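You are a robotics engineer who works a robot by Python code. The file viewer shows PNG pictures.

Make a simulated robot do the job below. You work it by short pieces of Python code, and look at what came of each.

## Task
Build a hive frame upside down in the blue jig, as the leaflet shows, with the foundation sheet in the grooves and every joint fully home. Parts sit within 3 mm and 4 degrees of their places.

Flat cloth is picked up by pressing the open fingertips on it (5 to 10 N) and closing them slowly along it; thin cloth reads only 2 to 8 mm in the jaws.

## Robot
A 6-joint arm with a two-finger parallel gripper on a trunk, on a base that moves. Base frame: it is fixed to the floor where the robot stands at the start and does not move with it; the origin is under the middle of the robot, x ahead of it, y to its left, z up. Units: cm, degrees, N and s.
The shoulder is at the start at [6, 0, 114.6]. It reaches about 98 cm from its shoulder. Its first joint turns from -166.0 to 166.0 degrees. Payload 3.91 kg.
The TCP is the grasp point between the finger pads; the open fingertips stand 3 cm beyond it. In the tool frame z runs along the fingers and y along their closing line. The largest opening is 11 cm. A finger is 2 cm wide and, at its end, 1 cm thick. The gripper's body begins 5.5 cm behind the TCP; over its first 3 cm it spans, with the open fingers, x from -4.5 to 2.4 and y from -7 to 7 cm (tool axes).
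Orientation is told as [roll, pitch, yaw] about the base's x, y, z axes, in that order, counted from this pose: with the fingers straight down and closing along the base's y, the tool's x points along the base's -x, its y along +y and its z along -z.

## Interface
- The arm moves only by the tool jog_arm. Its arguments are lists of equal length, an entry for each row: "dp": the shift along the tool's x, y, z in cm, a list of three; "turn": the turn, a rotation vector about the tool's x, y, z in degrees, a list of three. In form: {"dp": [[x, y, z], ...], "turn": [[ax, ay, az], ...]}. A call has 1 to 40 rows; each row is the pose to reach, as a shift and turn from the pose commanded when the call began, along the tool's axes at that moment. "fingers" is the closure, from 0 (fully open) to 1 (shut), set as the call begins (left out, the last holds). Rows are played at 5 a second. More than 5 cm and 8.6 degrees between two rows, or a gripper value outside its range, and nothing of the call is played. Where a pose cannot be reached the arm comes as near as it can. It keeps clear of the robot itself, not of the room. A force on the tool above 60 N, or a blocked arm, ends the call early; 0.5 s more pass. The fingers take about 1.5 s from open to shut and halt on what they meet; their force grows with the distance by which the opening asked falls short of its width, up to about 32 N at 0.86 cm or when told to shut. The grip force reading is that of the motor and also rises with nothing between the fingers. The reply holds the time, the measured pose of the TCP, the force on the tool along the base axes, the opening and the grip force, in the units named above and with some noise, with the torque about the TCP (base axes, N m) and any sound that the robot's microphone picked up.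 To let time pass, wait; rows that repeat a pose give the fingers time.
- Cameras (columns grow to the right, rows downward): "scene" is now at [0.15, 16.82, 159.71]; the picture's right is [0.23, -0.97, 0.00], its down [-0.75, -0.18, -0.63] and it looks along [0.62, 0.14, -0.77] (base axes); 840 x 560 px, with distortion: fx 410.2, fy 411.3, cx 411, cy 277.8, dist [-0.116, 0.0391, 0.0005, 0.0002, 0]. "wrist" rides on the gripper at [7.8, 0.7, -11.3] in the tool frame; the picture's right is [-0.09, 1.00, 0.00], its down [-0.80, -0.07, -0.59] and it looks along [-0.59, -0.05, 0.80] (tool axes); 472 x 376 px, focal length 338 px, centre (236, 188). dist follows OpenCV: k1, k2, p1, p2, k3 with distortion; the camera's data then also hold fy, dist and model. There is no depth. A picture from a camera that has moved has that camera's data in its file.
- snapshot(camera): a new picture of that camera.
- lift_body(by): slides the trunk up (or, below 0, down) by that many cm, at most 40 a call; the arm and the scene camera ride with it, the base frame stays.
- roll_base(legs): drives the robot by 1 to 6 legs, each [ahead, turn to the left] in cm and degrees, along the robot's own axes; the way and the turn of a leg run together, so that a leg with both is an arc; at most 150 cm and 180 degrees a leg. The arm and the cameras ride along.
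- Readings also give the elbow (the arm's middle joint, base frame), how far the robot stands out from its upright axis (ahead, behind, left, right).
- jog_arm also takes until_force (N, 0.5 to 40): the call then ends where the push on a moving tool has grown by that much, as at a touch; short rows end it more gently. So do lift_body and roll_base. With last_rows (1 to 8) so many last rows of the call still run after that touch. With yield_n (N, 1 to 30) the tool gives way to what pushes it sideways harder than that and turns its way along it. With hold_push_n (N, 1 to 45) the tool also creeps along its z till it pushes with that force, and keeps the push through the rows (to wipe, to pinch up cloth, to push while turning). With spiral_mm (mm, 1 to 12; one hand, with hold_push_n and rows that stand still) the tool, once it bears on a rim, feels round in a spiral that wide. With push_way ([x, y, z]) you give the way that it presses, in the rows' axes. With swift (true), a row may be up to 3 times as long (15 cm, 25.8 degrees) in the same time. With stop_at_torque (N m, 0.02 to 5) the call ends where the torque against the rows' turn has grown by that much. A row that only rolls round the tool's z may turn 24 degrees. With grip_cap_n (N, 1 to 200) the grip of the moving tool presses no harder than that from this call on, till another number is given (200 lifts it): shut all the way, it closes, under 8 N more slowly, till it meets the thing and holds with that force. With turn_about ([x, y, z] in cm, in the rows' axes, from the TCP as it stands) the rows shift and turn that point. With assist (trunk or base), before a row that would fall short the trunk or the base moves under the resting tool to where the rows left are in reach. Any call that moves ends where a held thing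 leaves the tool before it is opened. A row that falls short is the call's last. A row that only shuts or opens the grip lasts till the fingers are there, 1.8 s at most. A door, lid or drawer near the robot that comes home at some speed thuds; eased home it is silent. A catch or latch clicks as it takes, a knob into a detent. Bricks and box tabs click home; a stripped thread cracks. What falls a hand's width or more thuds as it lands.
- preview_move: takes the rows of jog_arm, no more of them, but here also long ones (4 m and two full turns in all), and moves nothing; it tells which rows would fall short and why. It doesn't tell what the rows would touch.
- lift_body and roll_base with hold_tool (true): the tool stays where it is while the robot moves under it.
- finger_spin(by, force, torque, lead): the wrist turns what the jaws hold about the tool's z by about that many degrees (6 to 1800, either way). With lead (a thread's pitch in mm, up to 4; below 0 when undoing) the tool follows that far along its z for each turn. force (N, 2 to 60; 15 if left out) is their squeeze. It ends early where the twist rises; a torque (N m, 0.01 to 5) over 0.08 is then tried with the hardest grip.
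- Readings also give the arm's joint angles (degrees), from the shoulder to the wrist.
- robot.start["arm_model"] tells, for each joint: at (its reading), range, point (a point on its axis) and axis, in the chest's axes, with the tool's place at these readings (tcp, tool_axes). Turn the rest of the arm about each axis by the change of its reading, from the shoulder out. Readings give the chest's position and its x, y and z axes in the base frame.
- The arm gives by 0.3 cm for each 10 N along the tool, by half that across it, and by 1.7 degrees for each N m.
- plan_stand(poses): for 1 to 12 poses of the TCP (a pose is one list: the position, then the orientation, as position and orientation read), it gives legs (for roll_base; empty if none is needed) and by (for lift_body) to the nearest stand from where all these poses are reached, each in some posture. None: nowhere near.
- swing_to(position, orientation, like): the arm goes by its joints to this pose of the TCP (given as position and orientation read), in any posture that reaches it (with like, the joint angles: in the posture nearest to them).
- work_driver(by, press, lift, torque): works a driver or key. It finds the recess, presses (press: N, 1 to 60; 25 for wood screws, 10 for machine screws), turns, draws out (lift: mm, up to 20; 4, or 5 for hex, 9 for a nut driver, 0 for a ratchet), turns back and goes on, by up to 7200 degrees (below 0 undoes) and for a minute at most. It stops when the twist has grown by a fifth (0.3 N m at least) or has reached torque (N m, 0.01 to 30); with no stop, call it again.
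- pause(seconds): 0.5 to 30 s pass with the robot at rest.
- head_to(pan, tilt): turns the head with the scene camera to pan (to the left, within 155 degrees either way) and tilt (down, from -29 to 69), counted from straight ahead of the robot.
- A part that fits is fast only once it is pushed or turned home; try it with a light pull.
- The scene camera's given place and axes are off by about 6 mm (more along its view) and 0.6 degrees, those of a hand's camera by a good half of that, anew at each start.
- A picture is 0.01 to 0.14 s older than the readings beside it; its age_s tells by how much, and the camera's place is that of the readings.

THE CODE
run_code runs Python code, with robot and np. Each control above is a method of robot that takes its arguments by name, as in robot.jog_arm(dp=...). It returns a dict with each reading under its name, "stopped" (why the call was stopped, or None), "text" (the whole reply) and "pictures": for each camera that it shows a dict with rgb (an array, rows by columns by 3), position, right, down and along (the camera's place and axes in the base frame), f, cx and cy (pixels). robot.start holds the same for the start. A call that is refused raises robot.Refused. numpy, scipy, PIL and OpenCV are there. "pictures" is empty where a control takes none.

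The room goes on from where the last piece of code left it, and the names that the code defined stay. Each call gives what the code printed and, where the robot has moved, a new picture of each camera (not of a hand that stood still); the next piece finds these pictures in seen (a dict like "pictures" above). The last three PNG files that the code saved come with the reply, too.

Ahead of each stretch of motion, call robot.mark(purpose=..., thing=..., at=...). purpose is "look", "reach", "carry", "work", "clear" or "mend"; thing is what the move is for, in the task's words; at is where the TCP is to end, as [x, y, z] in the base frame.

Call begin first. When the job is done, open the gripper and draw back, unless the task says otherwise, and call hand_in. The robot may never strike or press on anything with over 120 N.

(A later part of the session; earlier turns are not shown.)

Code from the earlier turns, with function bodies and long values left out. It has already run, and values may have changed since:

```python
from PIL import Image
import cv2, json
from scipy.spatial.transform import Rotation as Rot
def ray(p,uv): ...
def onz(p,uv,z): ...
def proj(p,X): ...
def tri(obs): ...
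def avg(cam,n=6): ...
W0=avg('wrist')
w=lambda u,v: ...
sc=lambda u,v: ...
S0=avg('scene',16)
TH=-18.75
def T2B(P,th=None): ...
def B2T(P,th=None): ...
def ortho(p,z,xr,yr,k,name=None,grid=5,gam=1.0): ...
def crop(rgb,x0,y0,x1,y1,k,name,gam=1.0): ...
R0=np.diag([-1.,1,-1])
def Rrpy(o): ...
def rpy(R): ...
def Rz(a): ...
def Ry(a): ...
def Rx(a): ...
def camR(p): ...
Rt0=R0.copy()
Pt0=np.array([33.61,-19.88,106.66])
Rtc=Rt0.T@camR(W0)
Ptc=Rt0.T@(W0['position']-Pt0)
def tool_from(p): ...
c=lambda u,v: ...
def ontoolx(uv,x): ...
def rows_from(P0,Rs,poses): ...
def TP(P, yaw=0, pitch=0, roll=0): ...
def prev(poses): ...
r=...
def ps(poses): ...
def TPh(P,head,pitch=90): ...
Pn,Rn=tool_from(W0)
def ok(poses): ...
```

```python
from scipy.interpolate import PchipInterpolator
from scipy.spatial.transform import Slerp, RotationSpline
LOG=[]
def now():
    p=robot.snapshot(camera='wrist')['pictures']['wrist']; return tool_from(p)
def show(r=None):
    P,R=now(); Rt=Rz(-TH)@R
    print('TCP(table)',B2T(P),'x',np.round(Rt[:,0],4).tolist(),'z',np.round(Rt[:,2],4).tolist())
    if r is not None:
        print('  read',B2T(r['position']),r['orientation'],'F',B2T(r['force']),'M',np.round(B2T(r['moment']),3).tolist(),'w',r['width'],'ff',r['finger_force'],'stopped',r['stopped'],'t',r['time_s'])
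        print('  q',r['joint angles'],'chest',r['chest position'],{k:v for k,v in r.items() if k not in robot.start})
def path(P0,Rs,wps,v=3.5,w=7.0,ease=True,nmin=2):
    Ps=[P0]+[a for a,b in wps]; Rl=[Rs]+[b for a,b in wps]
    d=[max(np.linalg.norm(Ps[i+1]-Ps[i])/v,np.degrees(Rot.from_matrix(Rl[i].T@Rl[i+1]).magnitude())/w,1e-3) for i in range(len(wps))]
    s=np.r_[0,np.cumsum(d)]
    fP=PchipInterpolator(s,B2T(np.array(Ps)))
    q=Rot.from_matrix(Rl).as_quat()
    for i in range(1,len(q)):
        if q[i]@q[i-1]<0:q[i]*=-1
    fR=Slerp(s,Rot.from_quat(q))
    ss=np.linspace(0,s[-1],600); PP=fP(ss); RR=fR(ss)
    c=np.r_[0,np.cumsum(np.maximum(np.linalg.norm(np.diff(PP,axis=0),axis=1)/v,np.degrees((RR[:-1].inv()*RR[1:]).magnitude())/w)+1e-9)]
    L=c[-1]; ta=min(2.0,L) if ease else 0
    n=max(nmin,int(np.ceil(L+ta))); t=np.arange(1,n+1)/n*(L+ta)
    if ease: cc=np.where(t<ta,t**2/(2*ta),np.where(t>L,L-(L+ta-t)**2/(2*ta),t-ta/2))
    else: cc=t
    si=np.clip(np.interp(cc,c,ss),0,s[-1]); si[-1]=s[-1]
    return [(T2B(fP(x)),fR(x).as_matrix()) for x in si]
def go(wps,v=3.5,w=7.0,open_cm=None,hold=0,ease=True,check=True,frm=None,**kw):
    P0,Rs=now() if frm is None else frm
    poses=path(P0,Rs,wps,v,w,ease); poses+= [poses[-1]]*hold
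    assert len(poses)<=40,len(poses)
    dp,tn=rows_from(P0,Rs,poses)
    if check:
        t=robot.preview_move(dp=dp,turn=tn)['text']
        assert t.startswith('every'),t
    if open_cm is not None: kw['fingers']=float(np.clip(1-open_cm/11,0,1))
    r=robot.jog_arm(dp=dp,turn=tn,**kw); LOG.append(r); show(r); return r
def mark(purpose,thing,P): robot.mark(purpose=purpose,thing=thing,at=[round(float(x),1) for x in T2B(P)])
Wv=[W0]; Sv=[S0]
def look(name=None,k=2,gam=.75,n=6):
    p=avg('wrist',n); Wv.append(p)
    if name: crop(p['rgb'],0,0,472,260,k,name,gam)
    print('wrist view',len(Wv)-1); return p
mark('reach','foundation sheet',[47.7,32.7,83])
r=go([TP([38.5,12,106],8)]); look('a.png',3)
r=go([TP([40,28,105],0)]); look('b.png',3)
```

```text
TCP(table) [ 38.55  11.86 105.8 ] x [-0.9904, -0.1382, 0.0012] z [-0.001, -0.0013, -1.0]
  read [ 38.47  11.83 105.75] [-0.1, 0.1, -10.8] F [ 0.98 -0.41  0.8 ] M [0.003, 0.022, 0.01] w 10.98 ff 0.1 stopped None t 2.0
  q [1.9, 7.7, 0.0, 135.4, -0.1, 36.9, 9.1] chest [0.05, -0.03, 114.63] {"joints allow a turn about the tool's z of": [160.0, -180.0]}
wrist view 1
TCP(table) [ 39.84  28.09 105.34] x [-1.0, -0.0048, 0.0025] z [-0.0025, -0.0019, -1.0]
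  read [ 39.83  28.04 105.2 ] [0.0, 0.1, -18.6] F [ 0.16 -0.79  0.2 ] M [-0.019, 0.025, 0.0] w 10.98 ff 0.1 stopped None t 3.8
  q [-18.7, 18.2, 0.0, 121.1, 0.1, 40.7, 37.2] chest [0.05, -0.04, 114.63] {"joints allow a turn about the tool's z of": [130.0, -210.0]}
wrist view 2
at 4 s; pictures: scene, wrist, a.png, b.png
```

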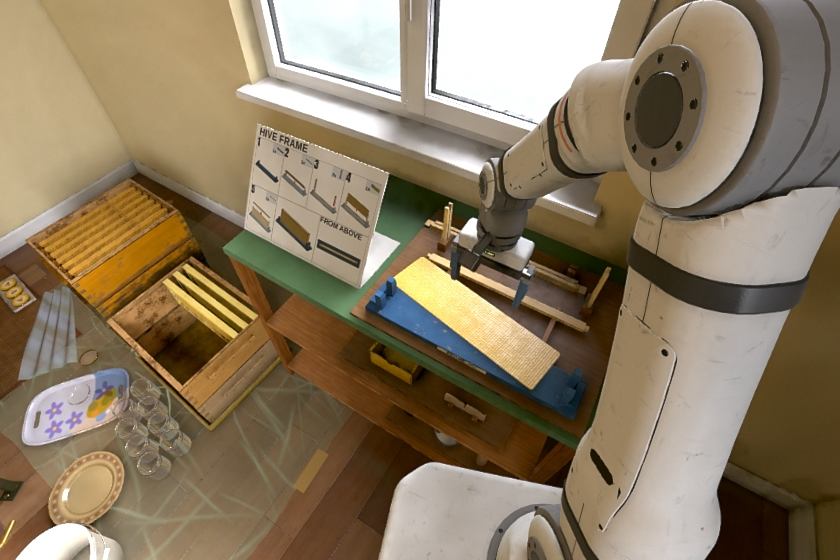

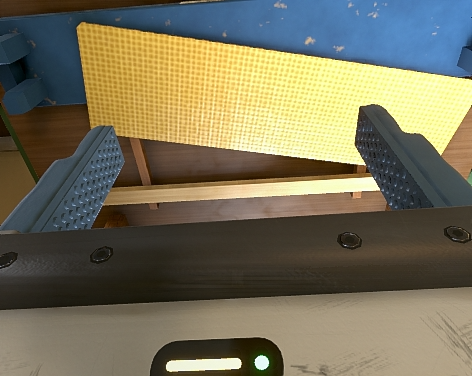

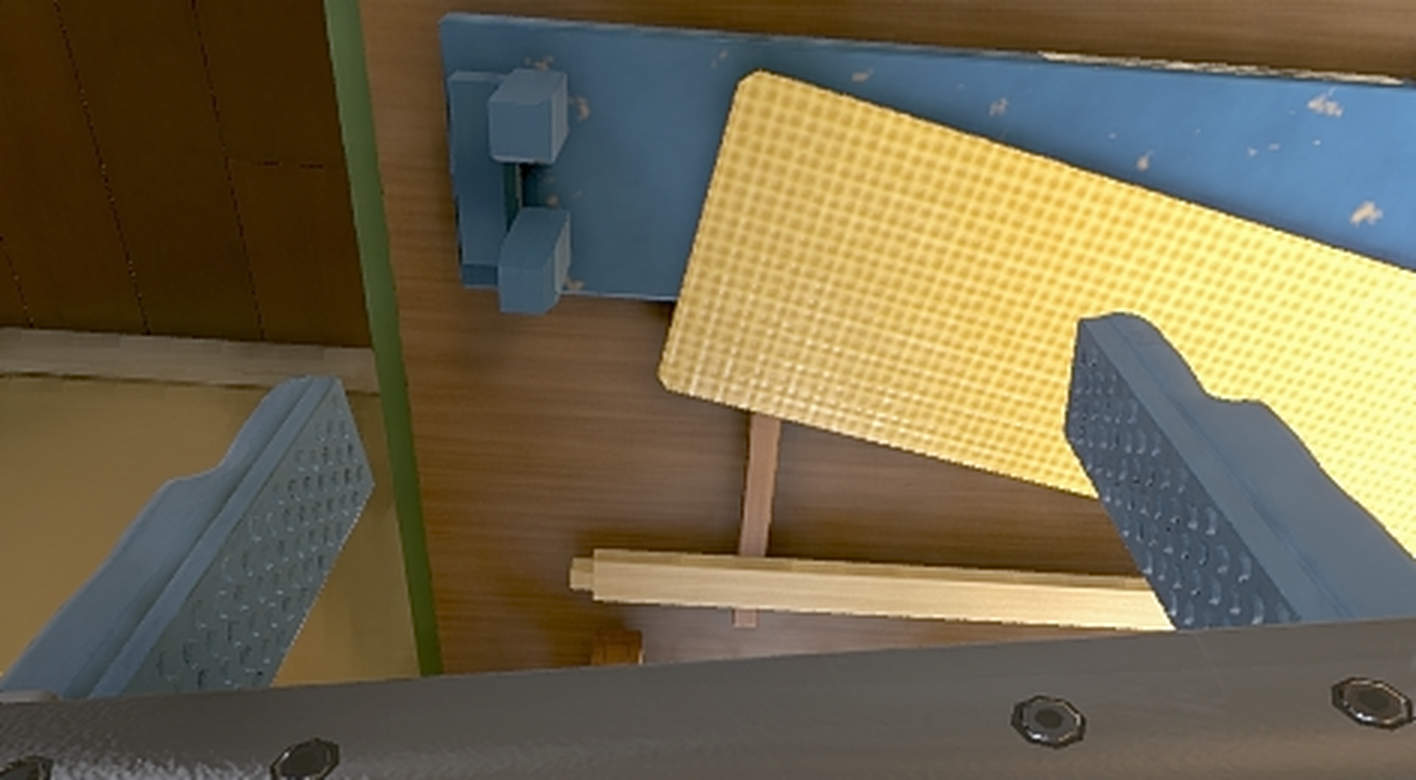

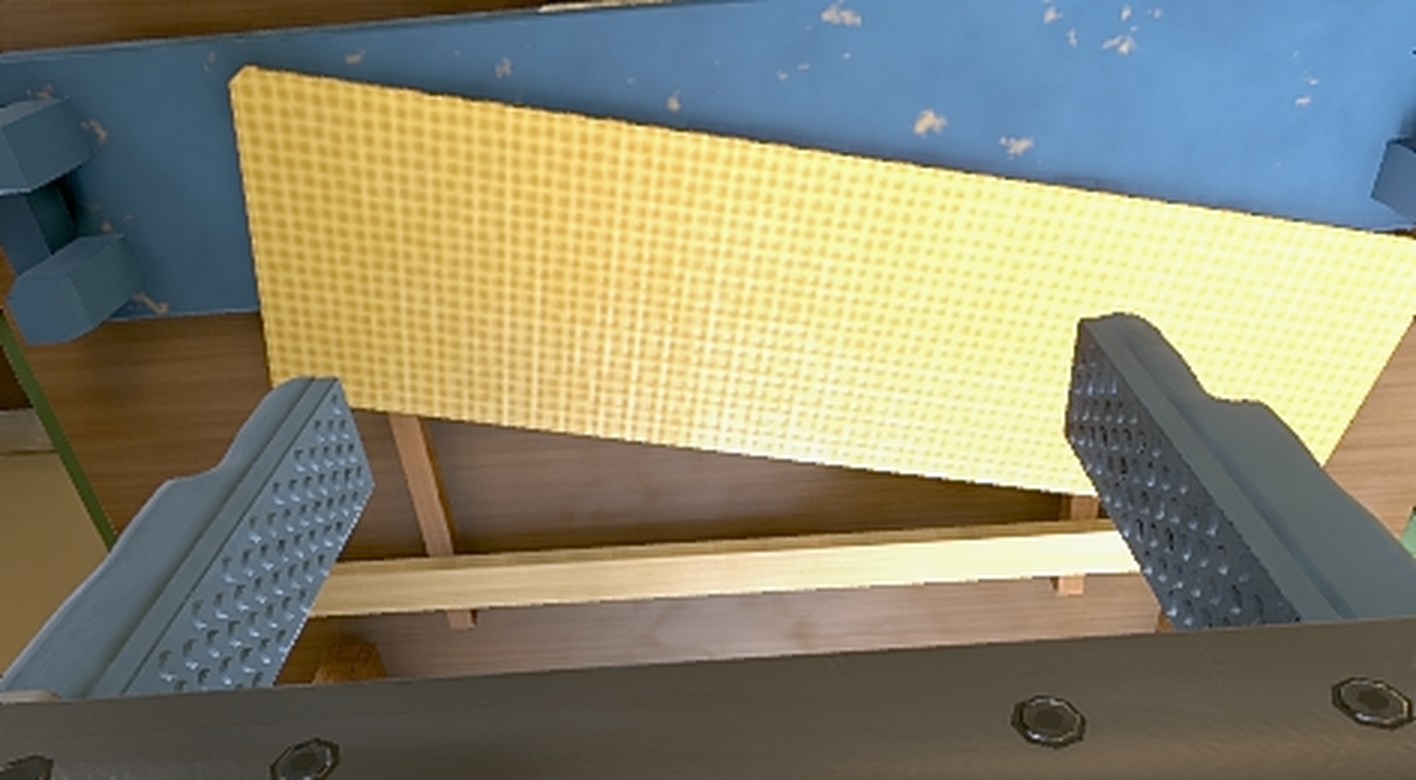

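```python
from PIL import ImageDraw
def tiles(items,name,half=16,k=10,cols=4,gam=.7):
    n=len(items); rws=(n+cols-1)//cols; S=2*half*k
    out=Image.new('RGB',(cols*(S+6),rws*(S+6)),(255,255,255))
    for i,it in enumerate(items):
        p,uv=it[0],it[1]
        M=np.array([[1/k,0,uv[0]-half+.5/k],[0,1/k,uv[1]-half+.5/k]])
        a=cv2.warpAffine(p['rgb'],M,(S,S),flags=cv2.INTER_CUBIC|cv2.WARP_INVERSE_MAP).astype(float)
        a=(a/max(a.max(),1))**gam; lo=np.percentile(a.mean(2),1)*.5; a=np.clip((a-lo)/(1-lo),0,1)
        im=Image.fromarray((a*255).astype(np.uint8)); d=ImageDraw.Draw(im)
        c=S/2
        for dx,dy in((1,0),(-1,0),(0,1),(0,-1)): d.line([c+dx*4,c+dy*4,c+dx*12,c+dy*12],fill=(255,0,0))
        d.text((3,3),'%d %s (%.1f,%.1f)'%(i,it[2] if len(it)>2 else '',uv[0],uv[1]),fill=(255,0,255))
        out.paste(im,((i%cols)*(S+6),(i//cols)*(S+6)))
    out.save(name)
c3=lambda u,v:((u+.5)/3-.5,(v+.5)/3-.5)
W1,W2=Wv[1],Wv[2]
S2=avg('scene',10)
tiles([(W2,c3(337,377)),(W2,c3(373,482)),(W2,c3(1080,318)),(W2,c3(1064,435)),
(W0,w(352,203)),(W1,c3(445,20)),(S0,sc(440,1003)),(W0,w(247,27)),
(W0,w(198,596)),(W1,c3(462,287)),(S0,sc(524,797)),(S0,sc(490,1135))],'a.png')
crop(S2['rgb'],440,200,550,320,9,'b.png',.7)
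```

```text
at 4 s; pictures: a.png, b.png
```

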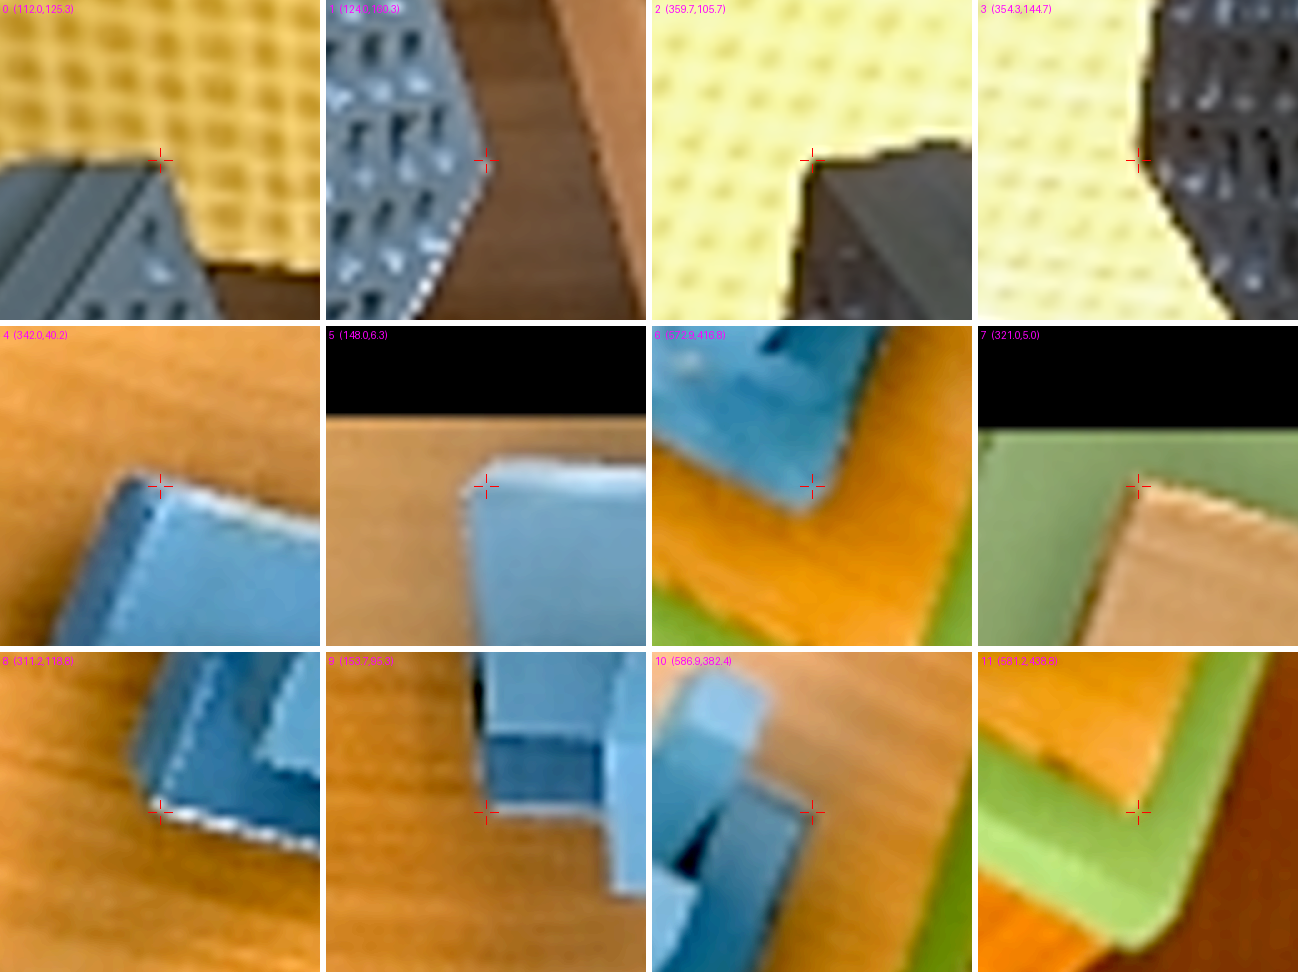

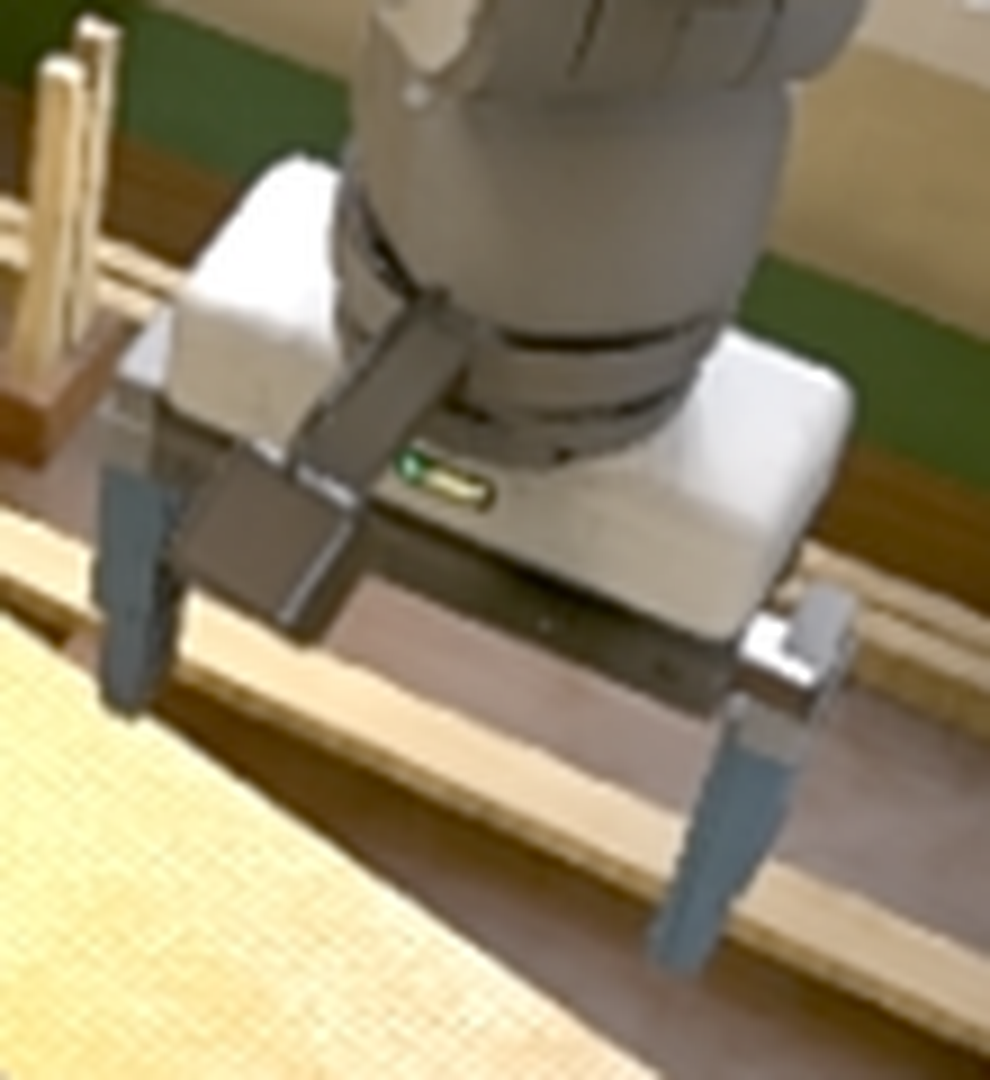

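```python
from scipy.optimize import least_squares
CAL=np.zeros(13) # wrist t(3, tool) r(3 deg), scene t, r, wrist f scale(%)
def cor(p,c=None):
    c=CAL if c is None else c; q=dict(p)
    if 'dist' in p:
        R=Rot.from_rotvec(c[9:12],degrees=True).as_matrix()@camR(p); q['position']=np.array(p['position'])+c[6:9]
    else:
        P,Rt=tool_from(p)
        R=Rt@Rot.from_rotvec(c[3:6],degrees=True).as_matrix()@Rtc; q['position']=P+Rt@(Ptc+c[:3]); q['f']=p['f']*(1+c[12]/100)
        q['cx']=p['cx']-.5;q['cy']=p['cy']-.5
    q['right'],q['down'],q['along']=R.T; return q
def fproj(p,X):
    X=np.atleast_2d(X)-p['position']; z=X@p['along']; x=X@p['right']/z; y=X@p['down']/z
    if 'dist' in p:
        k1,k2,p1,p2,k3=p['dist']; r=x*x+y*y; g=1+k1*r+k2*r*r
        x,y=x*g+2*p1*x*y+p2*(r+2*x*x),y*g+p1*(r+2*y*y)+2*p2*x*y
    return np.stack([p['f']*x+p['cx'],p.get('fy',p['f'])*y+p['cy']],1)
def PT(p,X): return fproj(cor(p),T2B(X))
def OZ(p,uv,z): return B2T(onz(cor(p),uv,z))
def patch(p,X,h,k=30):
    g=np.arange(-h*k,h*k+1)/k; A,B=np.meshgrid(g,g,indexing='ij')
    uv=PT(p,np.stack([X[0]+A.ravel(),X[1]+B.ravel(),np.full(A.size,X[2])],1)).reshape(A.shape+(2,)).astype(np.float32)
    return cv2.remap(p['rgb'].astype(np.float32),uv[...,0],uv[...,1],cv2.INTER_CUBIC)
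def match(pa,uva,pb,z,h=.6,s=1.2,ch=0,blur=2):
    X=OZ(pa,uva,z); a=patch(pa,X,h)[...,ch]; b=patch(pb,X,h+s)[...,ch]
    a=cv2.GaussianBlur(a,(0,0),blur);b=cv2.GaussianBlur(b,(0,0),blur)
    m=cv2.matchTemplate(b,a,cv2.TM_CCOEFF_NORMED); i,j=np.unravel_index(m.argmax(),m.shape); c=(m.shape[0]-1)/2
    di=dj=0
    if 0<i<m.shape[0]-1 and 0<j<m.shape[1]-1:
        di=.5*(m[i-1,j]-m[i+1,j])/(m[i-1,j]-2*m[i,j]+m[i+1,j]); dj=.5*(m[i,j-1]-m[i,j+1])/(m[i,j-1]-2*m[i,j]+m[i,j+1])
    d=np.array([(i+di-c)/30,(j+dj-c)/30,0]); return PT(pb,X+d)[0],float(m.max()),d[:2]
chips=[(95,130),(150,302),(355,58),(503,68),(674,101),(783,75),(840,18),(930,122),(1015,146),(1121,43),(1302,101),(210,60)]
for q in chips:
    print(q,OZ(W2,c3(*q),79.6))
    for n,pb in(('W0',W0),('W1',W1),('S',S0)):
        uv,sco,d=match(W2,c3(*q),pb,79.6,h=.5)
        print('    ',n,uv,round(sco,2),d)
```

```text
(95, 130) [38.89  6.91 79.6 ]
     W0 [364.06  61.98] 0.65 [-0.98 -0.27]
     W1 [193.21  35.29] 0.81 [0.08 0.61]
     S [557.7  396.94] 0.9 [0.51 0.93]
(150, 302) [45.06  6.27 79.6 ]
     W0 [338.12 128.18] 0.59 [1.04 0.9 ]
     W1 [178.96  84.95] 0.6 [-0.77 -0.48]
     S [569.22 373.92] 0.65 [0.67 1.2 ]
(355, 58) [37.42 16.53 79.6 ]
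     W0 [453.73  82.12] 0.99 [0.13 1.15]
     W1 [286.94  25.  ] 0.99 [0.08 0.55]
     S [513.22 381.42] 0.86 [0.4  0.77]
(503, 68) [38.13 21.37 79.6 ]
     W0 [481.4   89.01] 1.0 [-0.63 -0.07]
     W1 [332.32  35.22] 1.0 [0.1  0.54]
     S [494.19 368.68] 0.89 [0.3  0.67]
(674, 101) [39.63 26.96 79.6 ]
     W0 [508.67 104.95] 0.0 [-1.2 -1.2]
     W1 [381.14  53.15] 0.99 [0.11 0.55]
     S [474.91 351.97] 0.93 [0.28 0.47]
(783, 75) [39.13 30.69 79.6 ]
     W0 [538.13 108.05] 0.0 [-1.2 -1.2]
     W1 [417.2   50.18] 0.98 [0.12 0.55]
     S [455.88 345.45] 0.83 [0.03 1.12]
(840, 18) [37.58 32.6  79.6 ]
     W0 [561.6  99.7] 0.0 [-1.2 -1.2]
     W1 [441.    35.63] 1.0 [0.13 0.57]
     S [448.77 347.34] 0.9 [0.32 0.33]
(930, 122) [41.03 35.67 79.6 ]
     W0 [560.17 130.75] 0.0 [-1.2 -1.2]
     W1 [455.51  70.74] 0.99 [0.13 0.58]
     S [444.08 330.42] 0.93 [0.18 0.3 ]
(1015, 146) [42.06 38.66 79.6 ]
     W0 [573.17 142.78] 0.0 [-1.2 -1.2]
     W1 [481.48  76.8 ] 1.0 [-0.4   0.76]
     S [435.24 321.7 ] 0.92 [0.14 0.21]
(1121, 43) [39.08 41.83 79.6 ]
     W0 [613.63 127.63] 0.0 [-1.2 -1.2]
     W1 [510.18  41.29] 0.0 [-1.2 -1.2]
     S [417.43 324.92] 0.88 [0.18 0.1 ]
(1302, 101) [41.4  48.23 79.6 ]
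     W0 [637.65 153.63] 0.0 [-1.2 -1.2]
     W1 [556.05  66.92] 0.0 [-1.2 -1.2]
     S [399.76 306.89] 0.84 [-0.02 -0.08]
(210, 60) [37.08 11.7  79.6 ]
     W0 [417.29  69.06] 0.98 [0.13 1.1 ]
     W1 [239.7  18.8] 0.97 [0.1  0.54]
     S [534.48 392.94] 0.7 [0.65 0.7 ]
at 4 s; pictures: none, as the robot has not moved
```

```python
OBS={}
def addm(name,pa,uva,others,z,**k):
    o=OBS.setdefault(name,[(pa,np.array(uva))])
    for pb in others:
        uv,sco,d=match(pa,uva,pb,z,**k); o.append((pb,uv))
addm('j_a',W2,c3(355,58),[W0,W1,S0],79.6,h=.5,s=1.4)
addm('j_b',W2,c3(503,68),[W1,S0],79.6,h=.5)
addm('j_c',W2,c3(674,101),[W1,S0],79.6,h=.5)
addm('j_d',W2,c3(783,75),[W1],79.6,h=.5)
addm('j_e',W2,c3(840,18),[W1,S0],79.6,h=.5)
addm('j_f',W2,c3(930,122),[W1,S0],79.6,h=.5)
addm('j_g',W2,c3(1015,146),[S0],79.6,h=.5)
addm('j_h',W2,c3(1121,43),[S0],79.6,h=.5)
addm('j_i',W2,c3(1302,101),[S0],79.6,h=.5)
addm('j_j',W2,c3(210,60),[W0,W1],79.6,h=.5,s=1.4)
addm('s_nr',W1,c3(750,78),[W0,W2,S0],81.0,h=1.0)
addm('s_fr',W1,c3(663,382),[S0],80.3,h=1.0)
OBS['board']=[(W0,np.array([321.0,4.3])),(S0,np.array([581.2,438.8]))]
OBS['j_fr']=[(W0,np.array([309.8,118.5])),(W1,np.array([163.5,95.0])),(S0,np.array([586.9,382.4]))]
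FING=[((1,-5.49,3),(112.3,125.4)),((-1,-5.49,3),(124.3,160.8)),((1,5.49,3),(359.2,105.7)),((-1,5.49,3),(354.3,144.9))]
def BA(fw=1.0,extra=None,verbose=True,fsig=.3):
    global CAL,PTS,ZJ
    names=list(OBS); X0=np.array([tri([(cor(p),uv) for p,uv in OBS[n]])[0] for n in names])
    views={id(p):p for n in names for p,uv in OBS[n]}
    def res(x,det=False):
        c=x[:13]; zj=x[13]; X=x[14:].reshape(-1,3); cv={k:cor(p,c) for k,p in views.items()}; r=[]
        for n,Xi in zip(names,X):
            e=[fproj(cv[id(p)],Xi)[0]-uv for p,uv in OBS[n]]
            if det: print(n,B2T(Xi),np.round(np.concatenate(e),1))
            r+= [np.concatenate(e)/.5]
            if n.startswith('j_'): r.append([(Xi[2]-zj)/.02])
        q=cor(W0,c); e=np.concatenate([fproj(q,Pt0+Rt0@np.array(a))[0]-b for a,b in FING]); r.append(e*fw)
        if det: print('fingers',e)
        r.append(c/np.array([.35,.35,.35,.35,.35,.35,.8,.8,.8,.6,.6,.6,fsig]))
        if extra: r.append(extra(c,zj,dict(zip(names,X))))
        return np.concatenate(r)
    s=least_squares(res,np.r_[CAL,80.,X0.ravel()],loss='soft_l1',f_scale=2)
    CAL=s.x[:13]; ZJ=s.x[13]; PTS=dict(zip(names,B2T(s.x[14:].reshape(-1,3))))
    if verbose: res(s.x,True)
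    sd=np.sqrt(np.diag(np.linalg.inv(s.jac.T@s.jac)))
    print('CAL',CAL,'ZJ',ZJ,'\nsd',sd[:14],'cost',s.cost)
BA(0.0,verbose=False); BA(.7)
```

```text
CAL [-0.12 -0.03  0.07  0.2  -0.51 -0.2  -0.12 -0.26  0.38 -0.07 -0.2  -0.21 -0.02] ZJ 80.8100352755839 
sd [0.32 0.3  0.33 0.18 0.41 0.15 0.6  0.6  0.5  0.35 0.4  0.22 0.3  0.38] cost 41.52941480582178
j_a [38.02 16.81 80.55] [ 0.3 -0.1 -0.1  0.1 -0.1 -0.1  0.1  0.1]
j_b [38.7  21.48 80.55] [ 0.2  0.  -0.1 -0.2  0.3 -0.1]
j_c [40.13 26.87 80.55] [ 0.1  0.1 -0.1 -0.2 -0.1 -0. ]
j_d [39.64 30.47 80.55] [ 0.1  0.2 -0.1 -0.2]
j_e [38.14 32.31 80.55] [ 0.1  0.2 -0.1 -0.2 -0.1  0.1]
j_f [41.46 35.29 80.55] [ 0.2  0.2 -0.2 -0.3  0.   0. ]
j_g [42.43 38.15 80.55] [ 0.   0.  -0.   0.1]
j_h [39.54 41.19 80.55] [0.  0.  0.  0.1]
j_i [41.74 47.36 80.55] [-0.  -0.1  0.1 -0.2]
j_j [37.72 12.13 80.55] [ 0.1 -0.   0.1  0.2 -0.3 -0.1]
s_nr [38.15 13.12 81.09] [-0.3 -0.3  0.1  0.4  0.1 -0.  -0.1  0. ]
s_fr [49.2  10.64 81.04] [0.  0.  0.1 0.1]
board [34.56  0.05 78.63] [0.  0.1 0.  0.2]
j_fr [45.95  3.17 80.54] [ 1.8  0.2 -9.   0.1 -0.2 -0.3]
fingers [ 0.19 -0.83  0.64  1.   -0.   -0.42 -0.83  0.43]
CAL [-0.44 -0.06  0.41  0.21 -0.5  -0.19  0.2  -0.32 -0.07 -0.11 -0.23 -0.22  0.02] ZJ 80.54860901376772 
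sd [0.11 0.06 0.1  0.17 0.39 0.06 0.54 0.57 0.41 0.33 0.38 0.2  0.3  0.11] cost 43.349843664412006
at 4 s; pictures: none, as the robot has not moved
```

```python
OBS['j_fr']=[OBS['j_fr'][0],OBS['j_fr'][2]]
BA(.7,verbose=False)
def O(p,z,xr,yr,k,name=None,grid=1,gam=.7): return ortho(cor(p),z,xr,yr,k,name,grid,gam)
a=O(W2,80.9,(34,62),(0,58),24,None,2); b=O(S2,80.9,(30,62),(0,58),24,None,2)
Image.fromarray(np.vstack([a,b])).save('a.png')
Image.fromarray(np.hstack([O(p,80.55,(35,50),(1,13),40) for p in (W0,W1,W2)])).save('b.png')
crop(W1['rgb'],135,0,215,115,10,'c.png',.7)
```

```text
CAL [-0.5  -0.09  0.37  0.08 -0.22 -0.18  0.07 -0.01  0.2  -0.23 -0.17 -0.32  0.07] ZJ 80.54206596960242 
sd [0.1  0.06 0.1  0.17 0.33 0.06 0.53 0.56 0.4  0.32 0.38 0.2  0.3  0.11] cost 6.15991225779963
at 4 s; pictures: a.png, b.png, c.png
```

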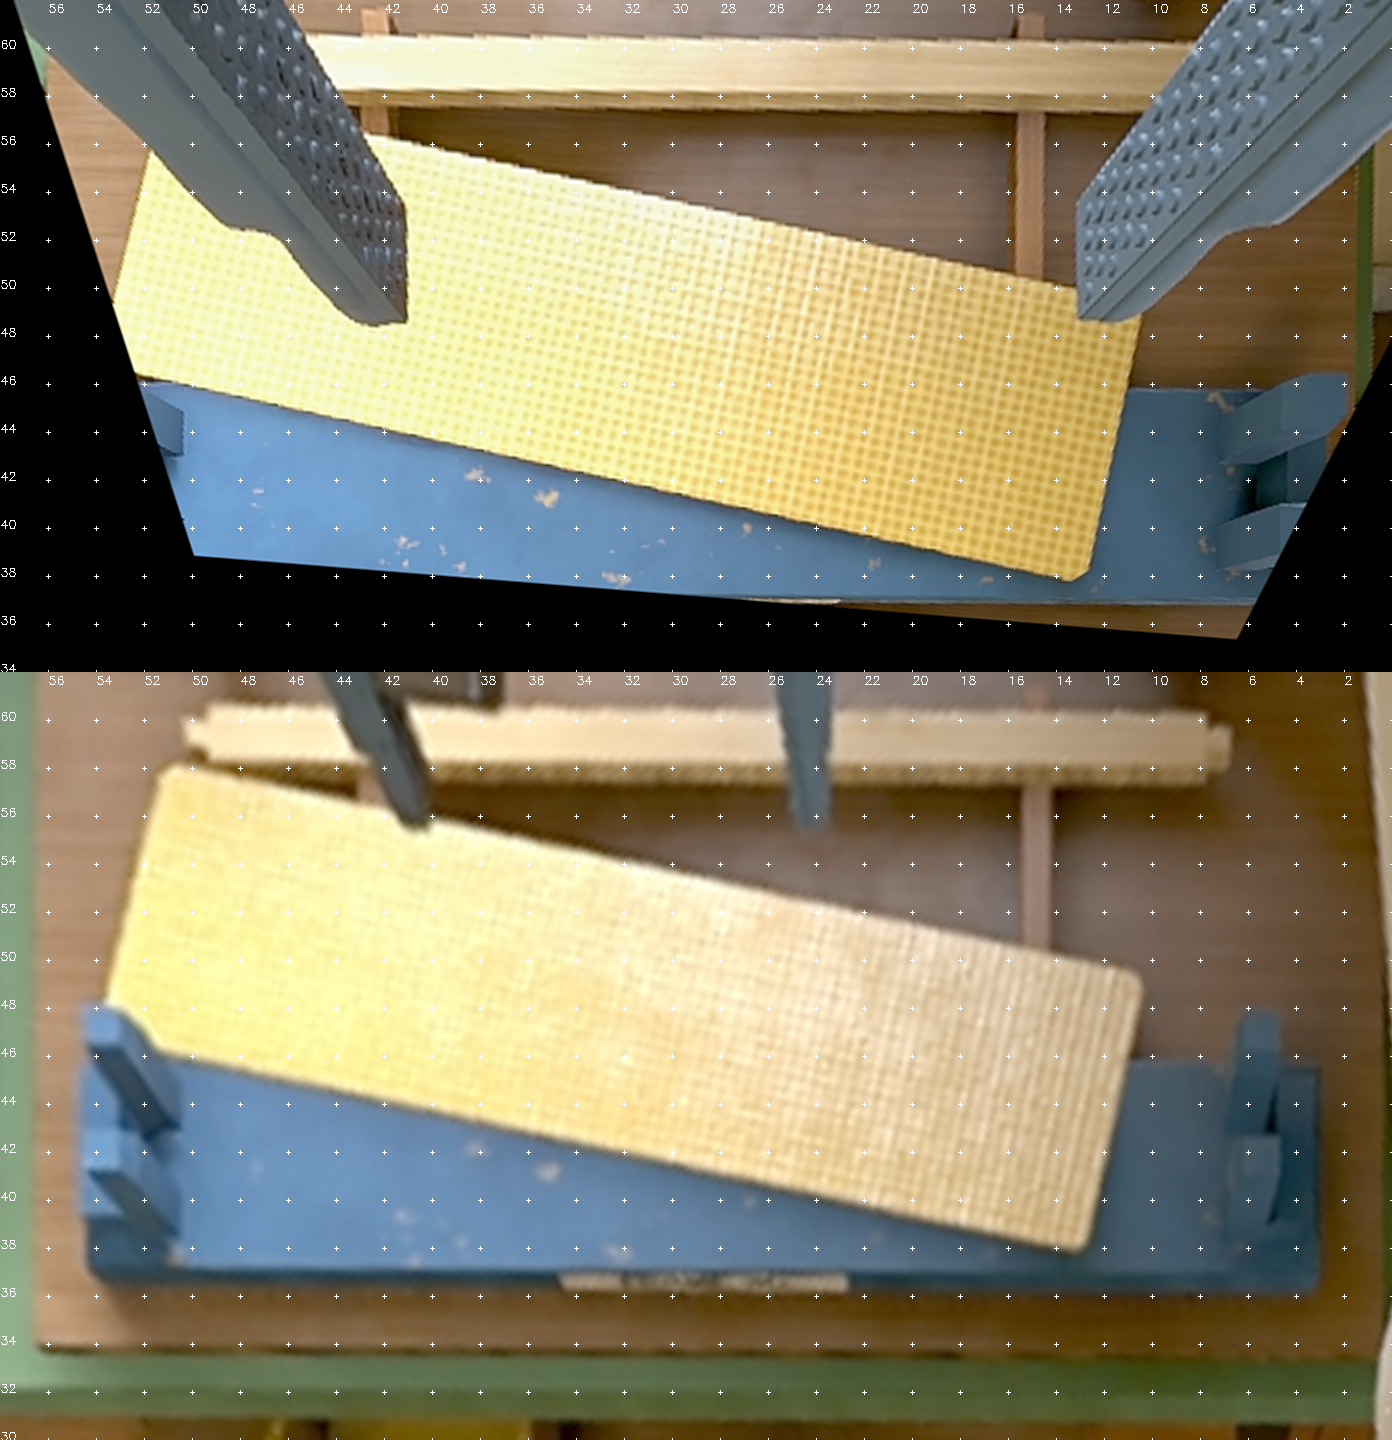

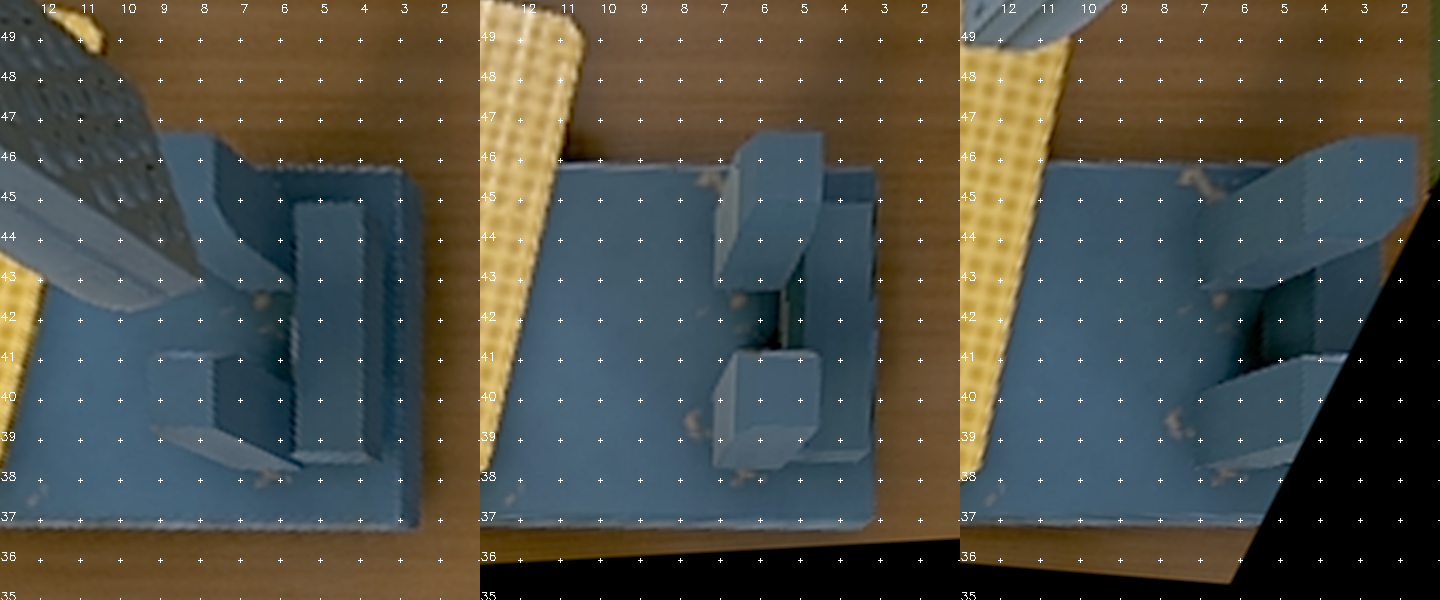

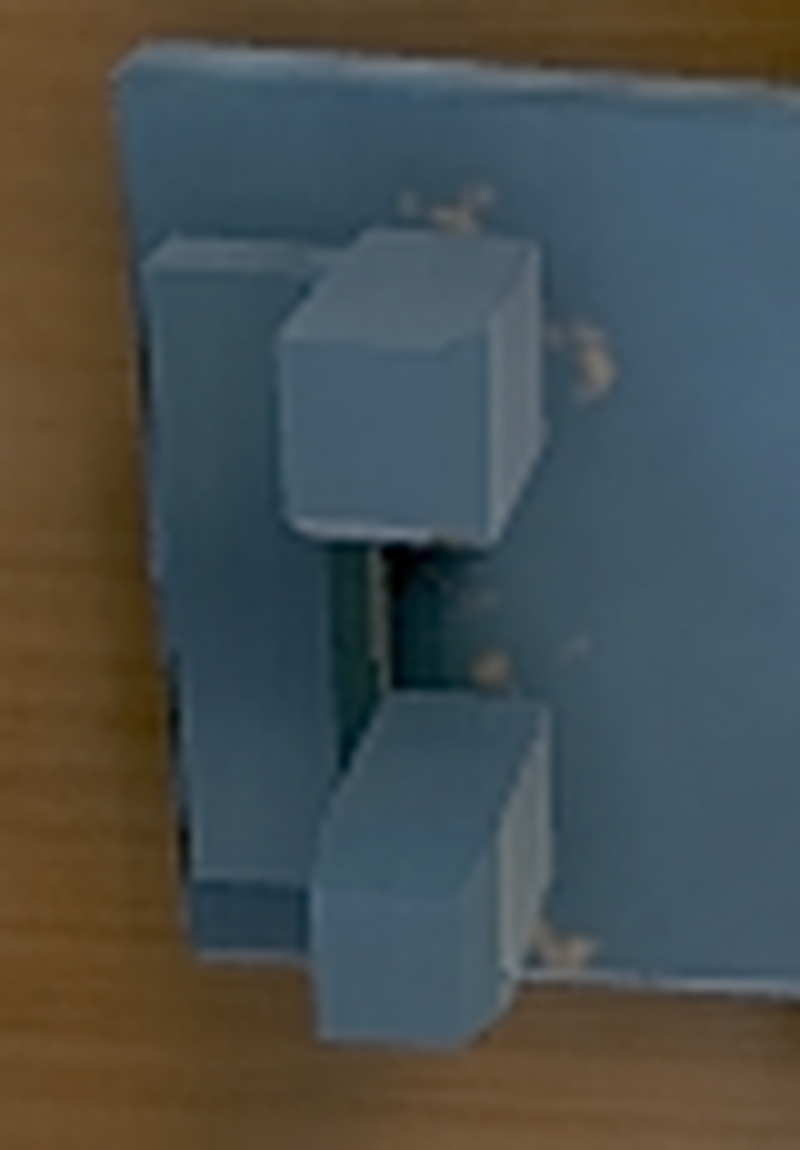

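```python
from scipy.ndimage import map_coordinates, gaussian_filter1d
FM=np.zeros((376,472),np.uint8)
for poly in ([(0,225),(50,155),(68,150),(90,120),(116,120),(129,160),(95,232),(0,240)],[(355,100),(385,98),(408,128),(425,128),(472,180),(472,215),(388,215),(349,147)],[(0,229),(472,201),(472,376),(0,376)]):
    cv2.fillPoly(FM,[np.array(poly)],1)
def edge(p,A,B,n=20,rng=4,wt=(1,1,-1),sign=0,mask=None,along=1.5):
    img=p['rgb'].astype(float)@np.array(wt,float); out=[]
    A=np.array(A,float);B=np.array(B,float)
    for t in np.linspace(0,1,n):
        a,b=PT(p,np.array([A+(B-A)*t,A+(B-A)*(t+1e-3)])); d=(b-a)/np.linalg.norm(b-a); nn=np.array([-d[1],d[0]])
        H,Wd=img.shape
        if not(rng<a[0]<Wd-1-rng and rng<a[1]<H-1-rng): continue
        if mask is not None and mask[int(a[1]),int(a[0])]: continue
        s=np.arange(-rng,rng+.01,.1)
        pr=np.mean([map_coordinates(img,(a+d*o+np.outer(s,nn))[:,::-1].T,order=1,mode='nearest') for o in np.linspace(-along,along,5)],0)
        g=gaussian_filter1d(pr,6,order=1,mode='nearest'); g=np.abs(g) if sign==0 else g*sign
        i=g.argmax()
        if 3<i<len(s)-4: out.append(a+nn*s[i])
    return np.array(out).reshape(-1,2)
def line_res(p,A,B,uvs):
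    q=cor(p); o=q['position']; n=np.cross(T2B(A)-o,T2B(B)-o); n/=np.linalg.norm(n)
    return np.array([ray(q,u)[1]@n for u in uvs])*q['f']
def sheet_c(x):
    R=Rz(x[3])@Ry(x[4])@Rx(x[5]); L,Wd=x[6],x[7]
    return np.array([x[:3]+R@np.array(c) for c in([-Wd/2,-L/2,0],[-Wd/2,L/2,0],[Wd/2,L/2,0],[Wd/2,-L/2,0])])
def fit_sheet(x0,views,fix=None,masks=None,rng=4):
    x=np.array(x0,float)
    for it in range(2):
        C=sheet_c(x); E=[]
        for k,p in enumerate(views):
            for i in range(4):
                A,B=C[i],C[(i+1)%4]; L=np.linalg.norm(B-A); e=(B-A)/L
                m=(None if 'dist' in p else FM) if masks is None else masks[k]
                u=edge(p,A+e*1.2,B-e*1.2,int(L/1.2),rng,(1,1,-1),mask=m)
                if len(u): E.append((p,i,cor(p)['position'],np.array([ray(cor(p),a)[1] for a in u])))
        def res(x):
            C=T2B(sheet_c(x)); r=[]
            for p,i,o,V in E:
                n=np.cross(C[i]-o,C[(i+1)%4]-o); r.append(V@n/np.linalg.norm(n)*p['f'])
            if fix: r.append([(x[k]-v)*100 for k,v in fix.items()])
            return np.concatenate(r)
        s=least_squares(res,x,loss='cauchy',f_scale=.5); x=s.x
    print('sheet',x,'med',np.median(np.abs(s.fun)),len(s.fun)); print(sheet_c(x)); return x
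SH=fit_sheet([48,32,80.7,-12.3,3,0,41.9,12],[W0,W1,W2,S0])
SHw=fit_sheet(SH,[W0,W1,W2])
Image.fromarray(np.hstack([O(p,80.55,(35,50),(45,57),40) for p in (W2,S0)])).save('b.png')
```

```text
sheet [ 48.08  32.11  80.88 -12.56   1.18  -0.23  42.01  11.96] med 0.11180044312228349 212
[[37.68 12.9  81.09]
 [46.82 53.91 80.92]
 [58.48 51.31 80.67]
 [49.35 10.3  80.84]]
sheet [ 48.09  32.11  80.86 -12.57   1.17  -0.23  42.01  11.96] med 0.09269559065422545 123
[[37.69 12.91 81.06]
 [46.83 53.91 80.9 ]
 [58.49 51.31 80.65]
 [49.35 10.31 80.82]]
at 4 s; pictures: b.png
```

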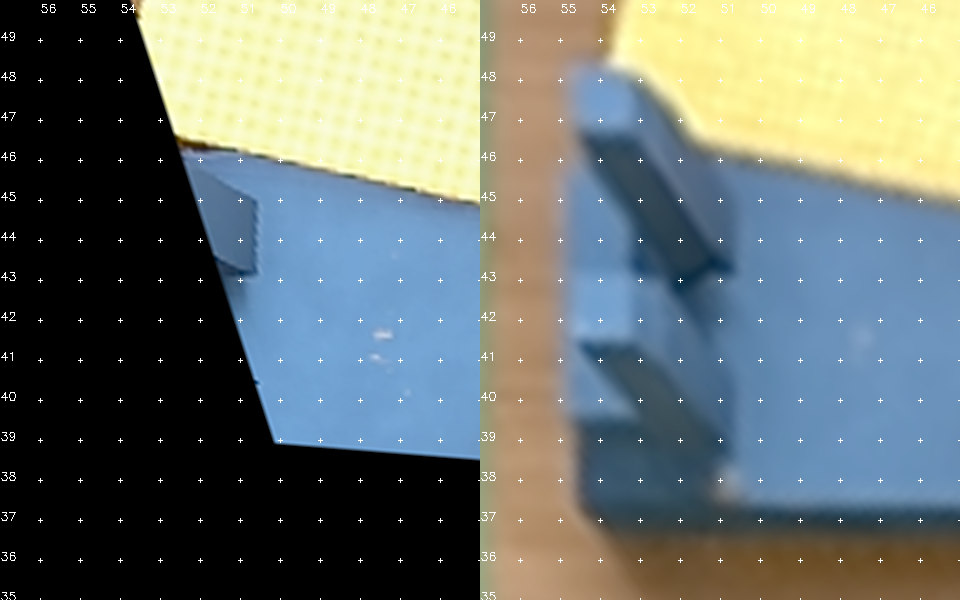

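```python
mark('reach','foundation sheet',[48.5,32.0,83.9])
r=go([TP([47.3,31.5,92]),TP([48.5,32.0,85.0])])
look()
r=go([TP([48.5,32.0,83.0])],v=.2,ease=False,until_force=2.5)
```

```text
TCP(table) [48.67 32.22 84.92] x [-1.0, 0.0054, -0.0024] z [0.0024, 0.0044, -1.0]
  read [48.68 32.11 84.81] [0.3, -0.2, -19.1] F [-0.25  0.13 -1.3 ] M [0.032, 0.0, 0.02] w 10.98 ff 0.0 stopped None t 6.2
  q [-16.3, 50.2, 0.0, 104.5, 0.3, 25.0, 35.1] chest [0.07, -0.03, 114.63] {"joints allow a turn about the tool's z of": [130.0, -200.0]}
wrist view 3
TCP(table) [48.68 31.95 83.89] x [-1.0, 0.0051, -0.0009] z [0.0009, 0.002, -1.0]
  read [48.74 31.95 83.75] [0.1, -0.1, -19.1] F [-0.8  1.1  1.2] M [-0.07, 0.019, -0.04] w 10.98 ff 0.0 stopped stopped in row 8: the force on the tool changed by as much as was asked; the commanded pose now lies on the row's line, as far along as the tool got t 8.2
  q [-16.2, 51.6, 0.0, 104.1, 0.1, 24.1, 35.1] chest [0.05, -0.04, 114.63] {"joints allow a turn about the tool's z of": [130.0, -200.0], 'stopped in row 8': "the force on the tool changed by as much as was asked; the commanded pose now lies on the row's line, as far along as the tool got"}
at 8 s; pictures: scene, wrist
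```

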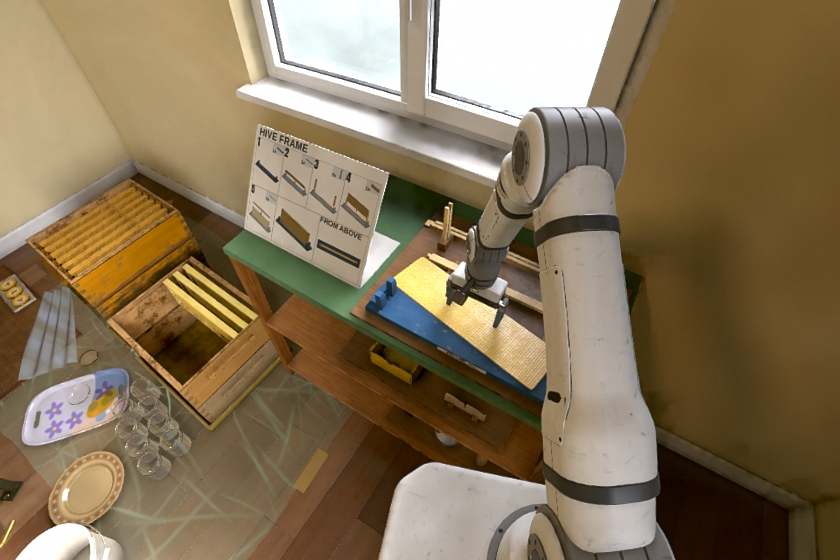

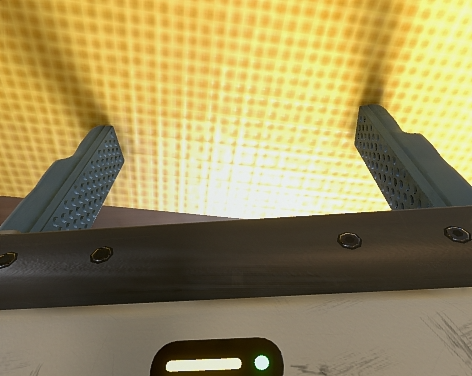

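```python
for z in (80.9,81.4):
    Image.fromarray(np.hstack([O(p,z,(55,63),(5,17),35) for p in (W0,W1,S0)])).save('a.png' if z<81 else 'b.png')
Image.fromarray(np.hstack([O(p,80.3,(50,63),(12,18),45) for p in (W0,W1,W2,S0)])).save('c.png')
```

```text
at 8 s; pictures: a.png, b.png, c.png
```

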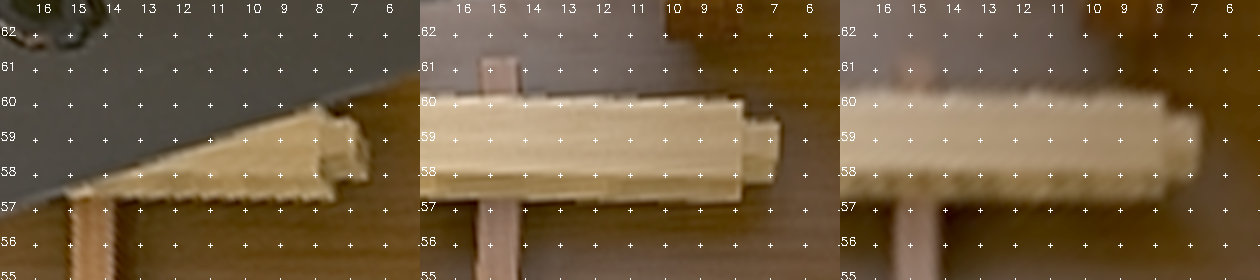

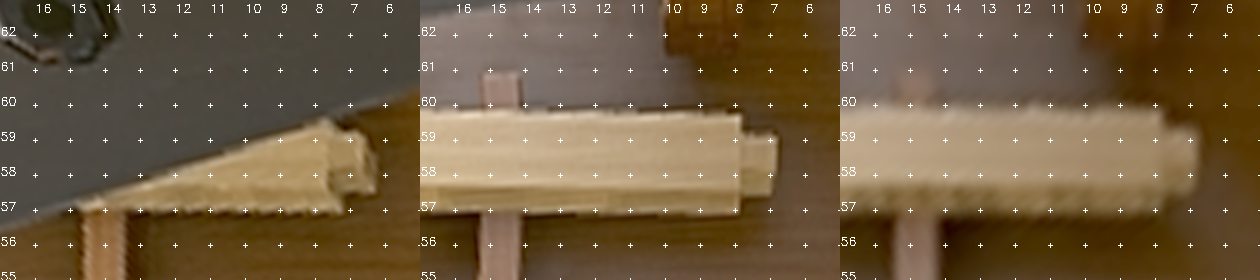

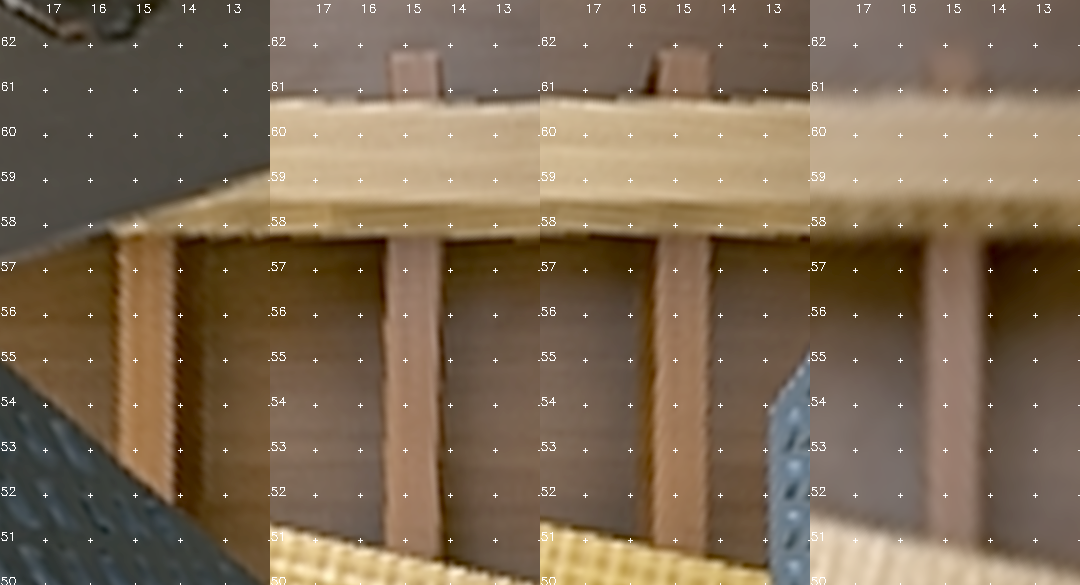

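```python
Pc,Rc=now(); Pc=B2T(Pc); C0=np.array([48.08,32.11,0]); th0=12.56; M=np.array([44.9,28.85,0])
def sheet_tool(s,th,dv=0):
    C=M+Rz(-th)@np.array([s,dv,0]); Rr=Rz(th0-th)
    return T2B(C+Rr@(Pc-C0)),Rr@Rc
mark('work','foundation sheet',[39.2,28.8,83.9])
r=go([sheet_tool(2.0,12.3)],v=.4,hold_push_n=5)
Sa=avg('scene'); look()
O(Sa,80.9,(30,62),(0,58),24,'a.png',2);
```

```text
TCP(table) [47.52 28.27 83.84] x [-1.0, -0.0032, -0.0023] z [0.0023, 0.0001, -1.0]
  read [47.44 28.32 83.91] [-0.1, -0.1, -18.6] F [0.02 1.8  3.9 ] M [-0.108, 0.006, 0.01] w 10.97 ff 0.1 stopped None t 10.9
  q [-13.5, 49.6, 0.0, 109.9, 0.0, 20.4, 32.1] chest [0.05, -0.04, 114.63] {"joints allow a turn about the tool's z of": [140.0, -200.0]}
wrist view 4
at 11 s; pictures: scene, wrist, a.png
```

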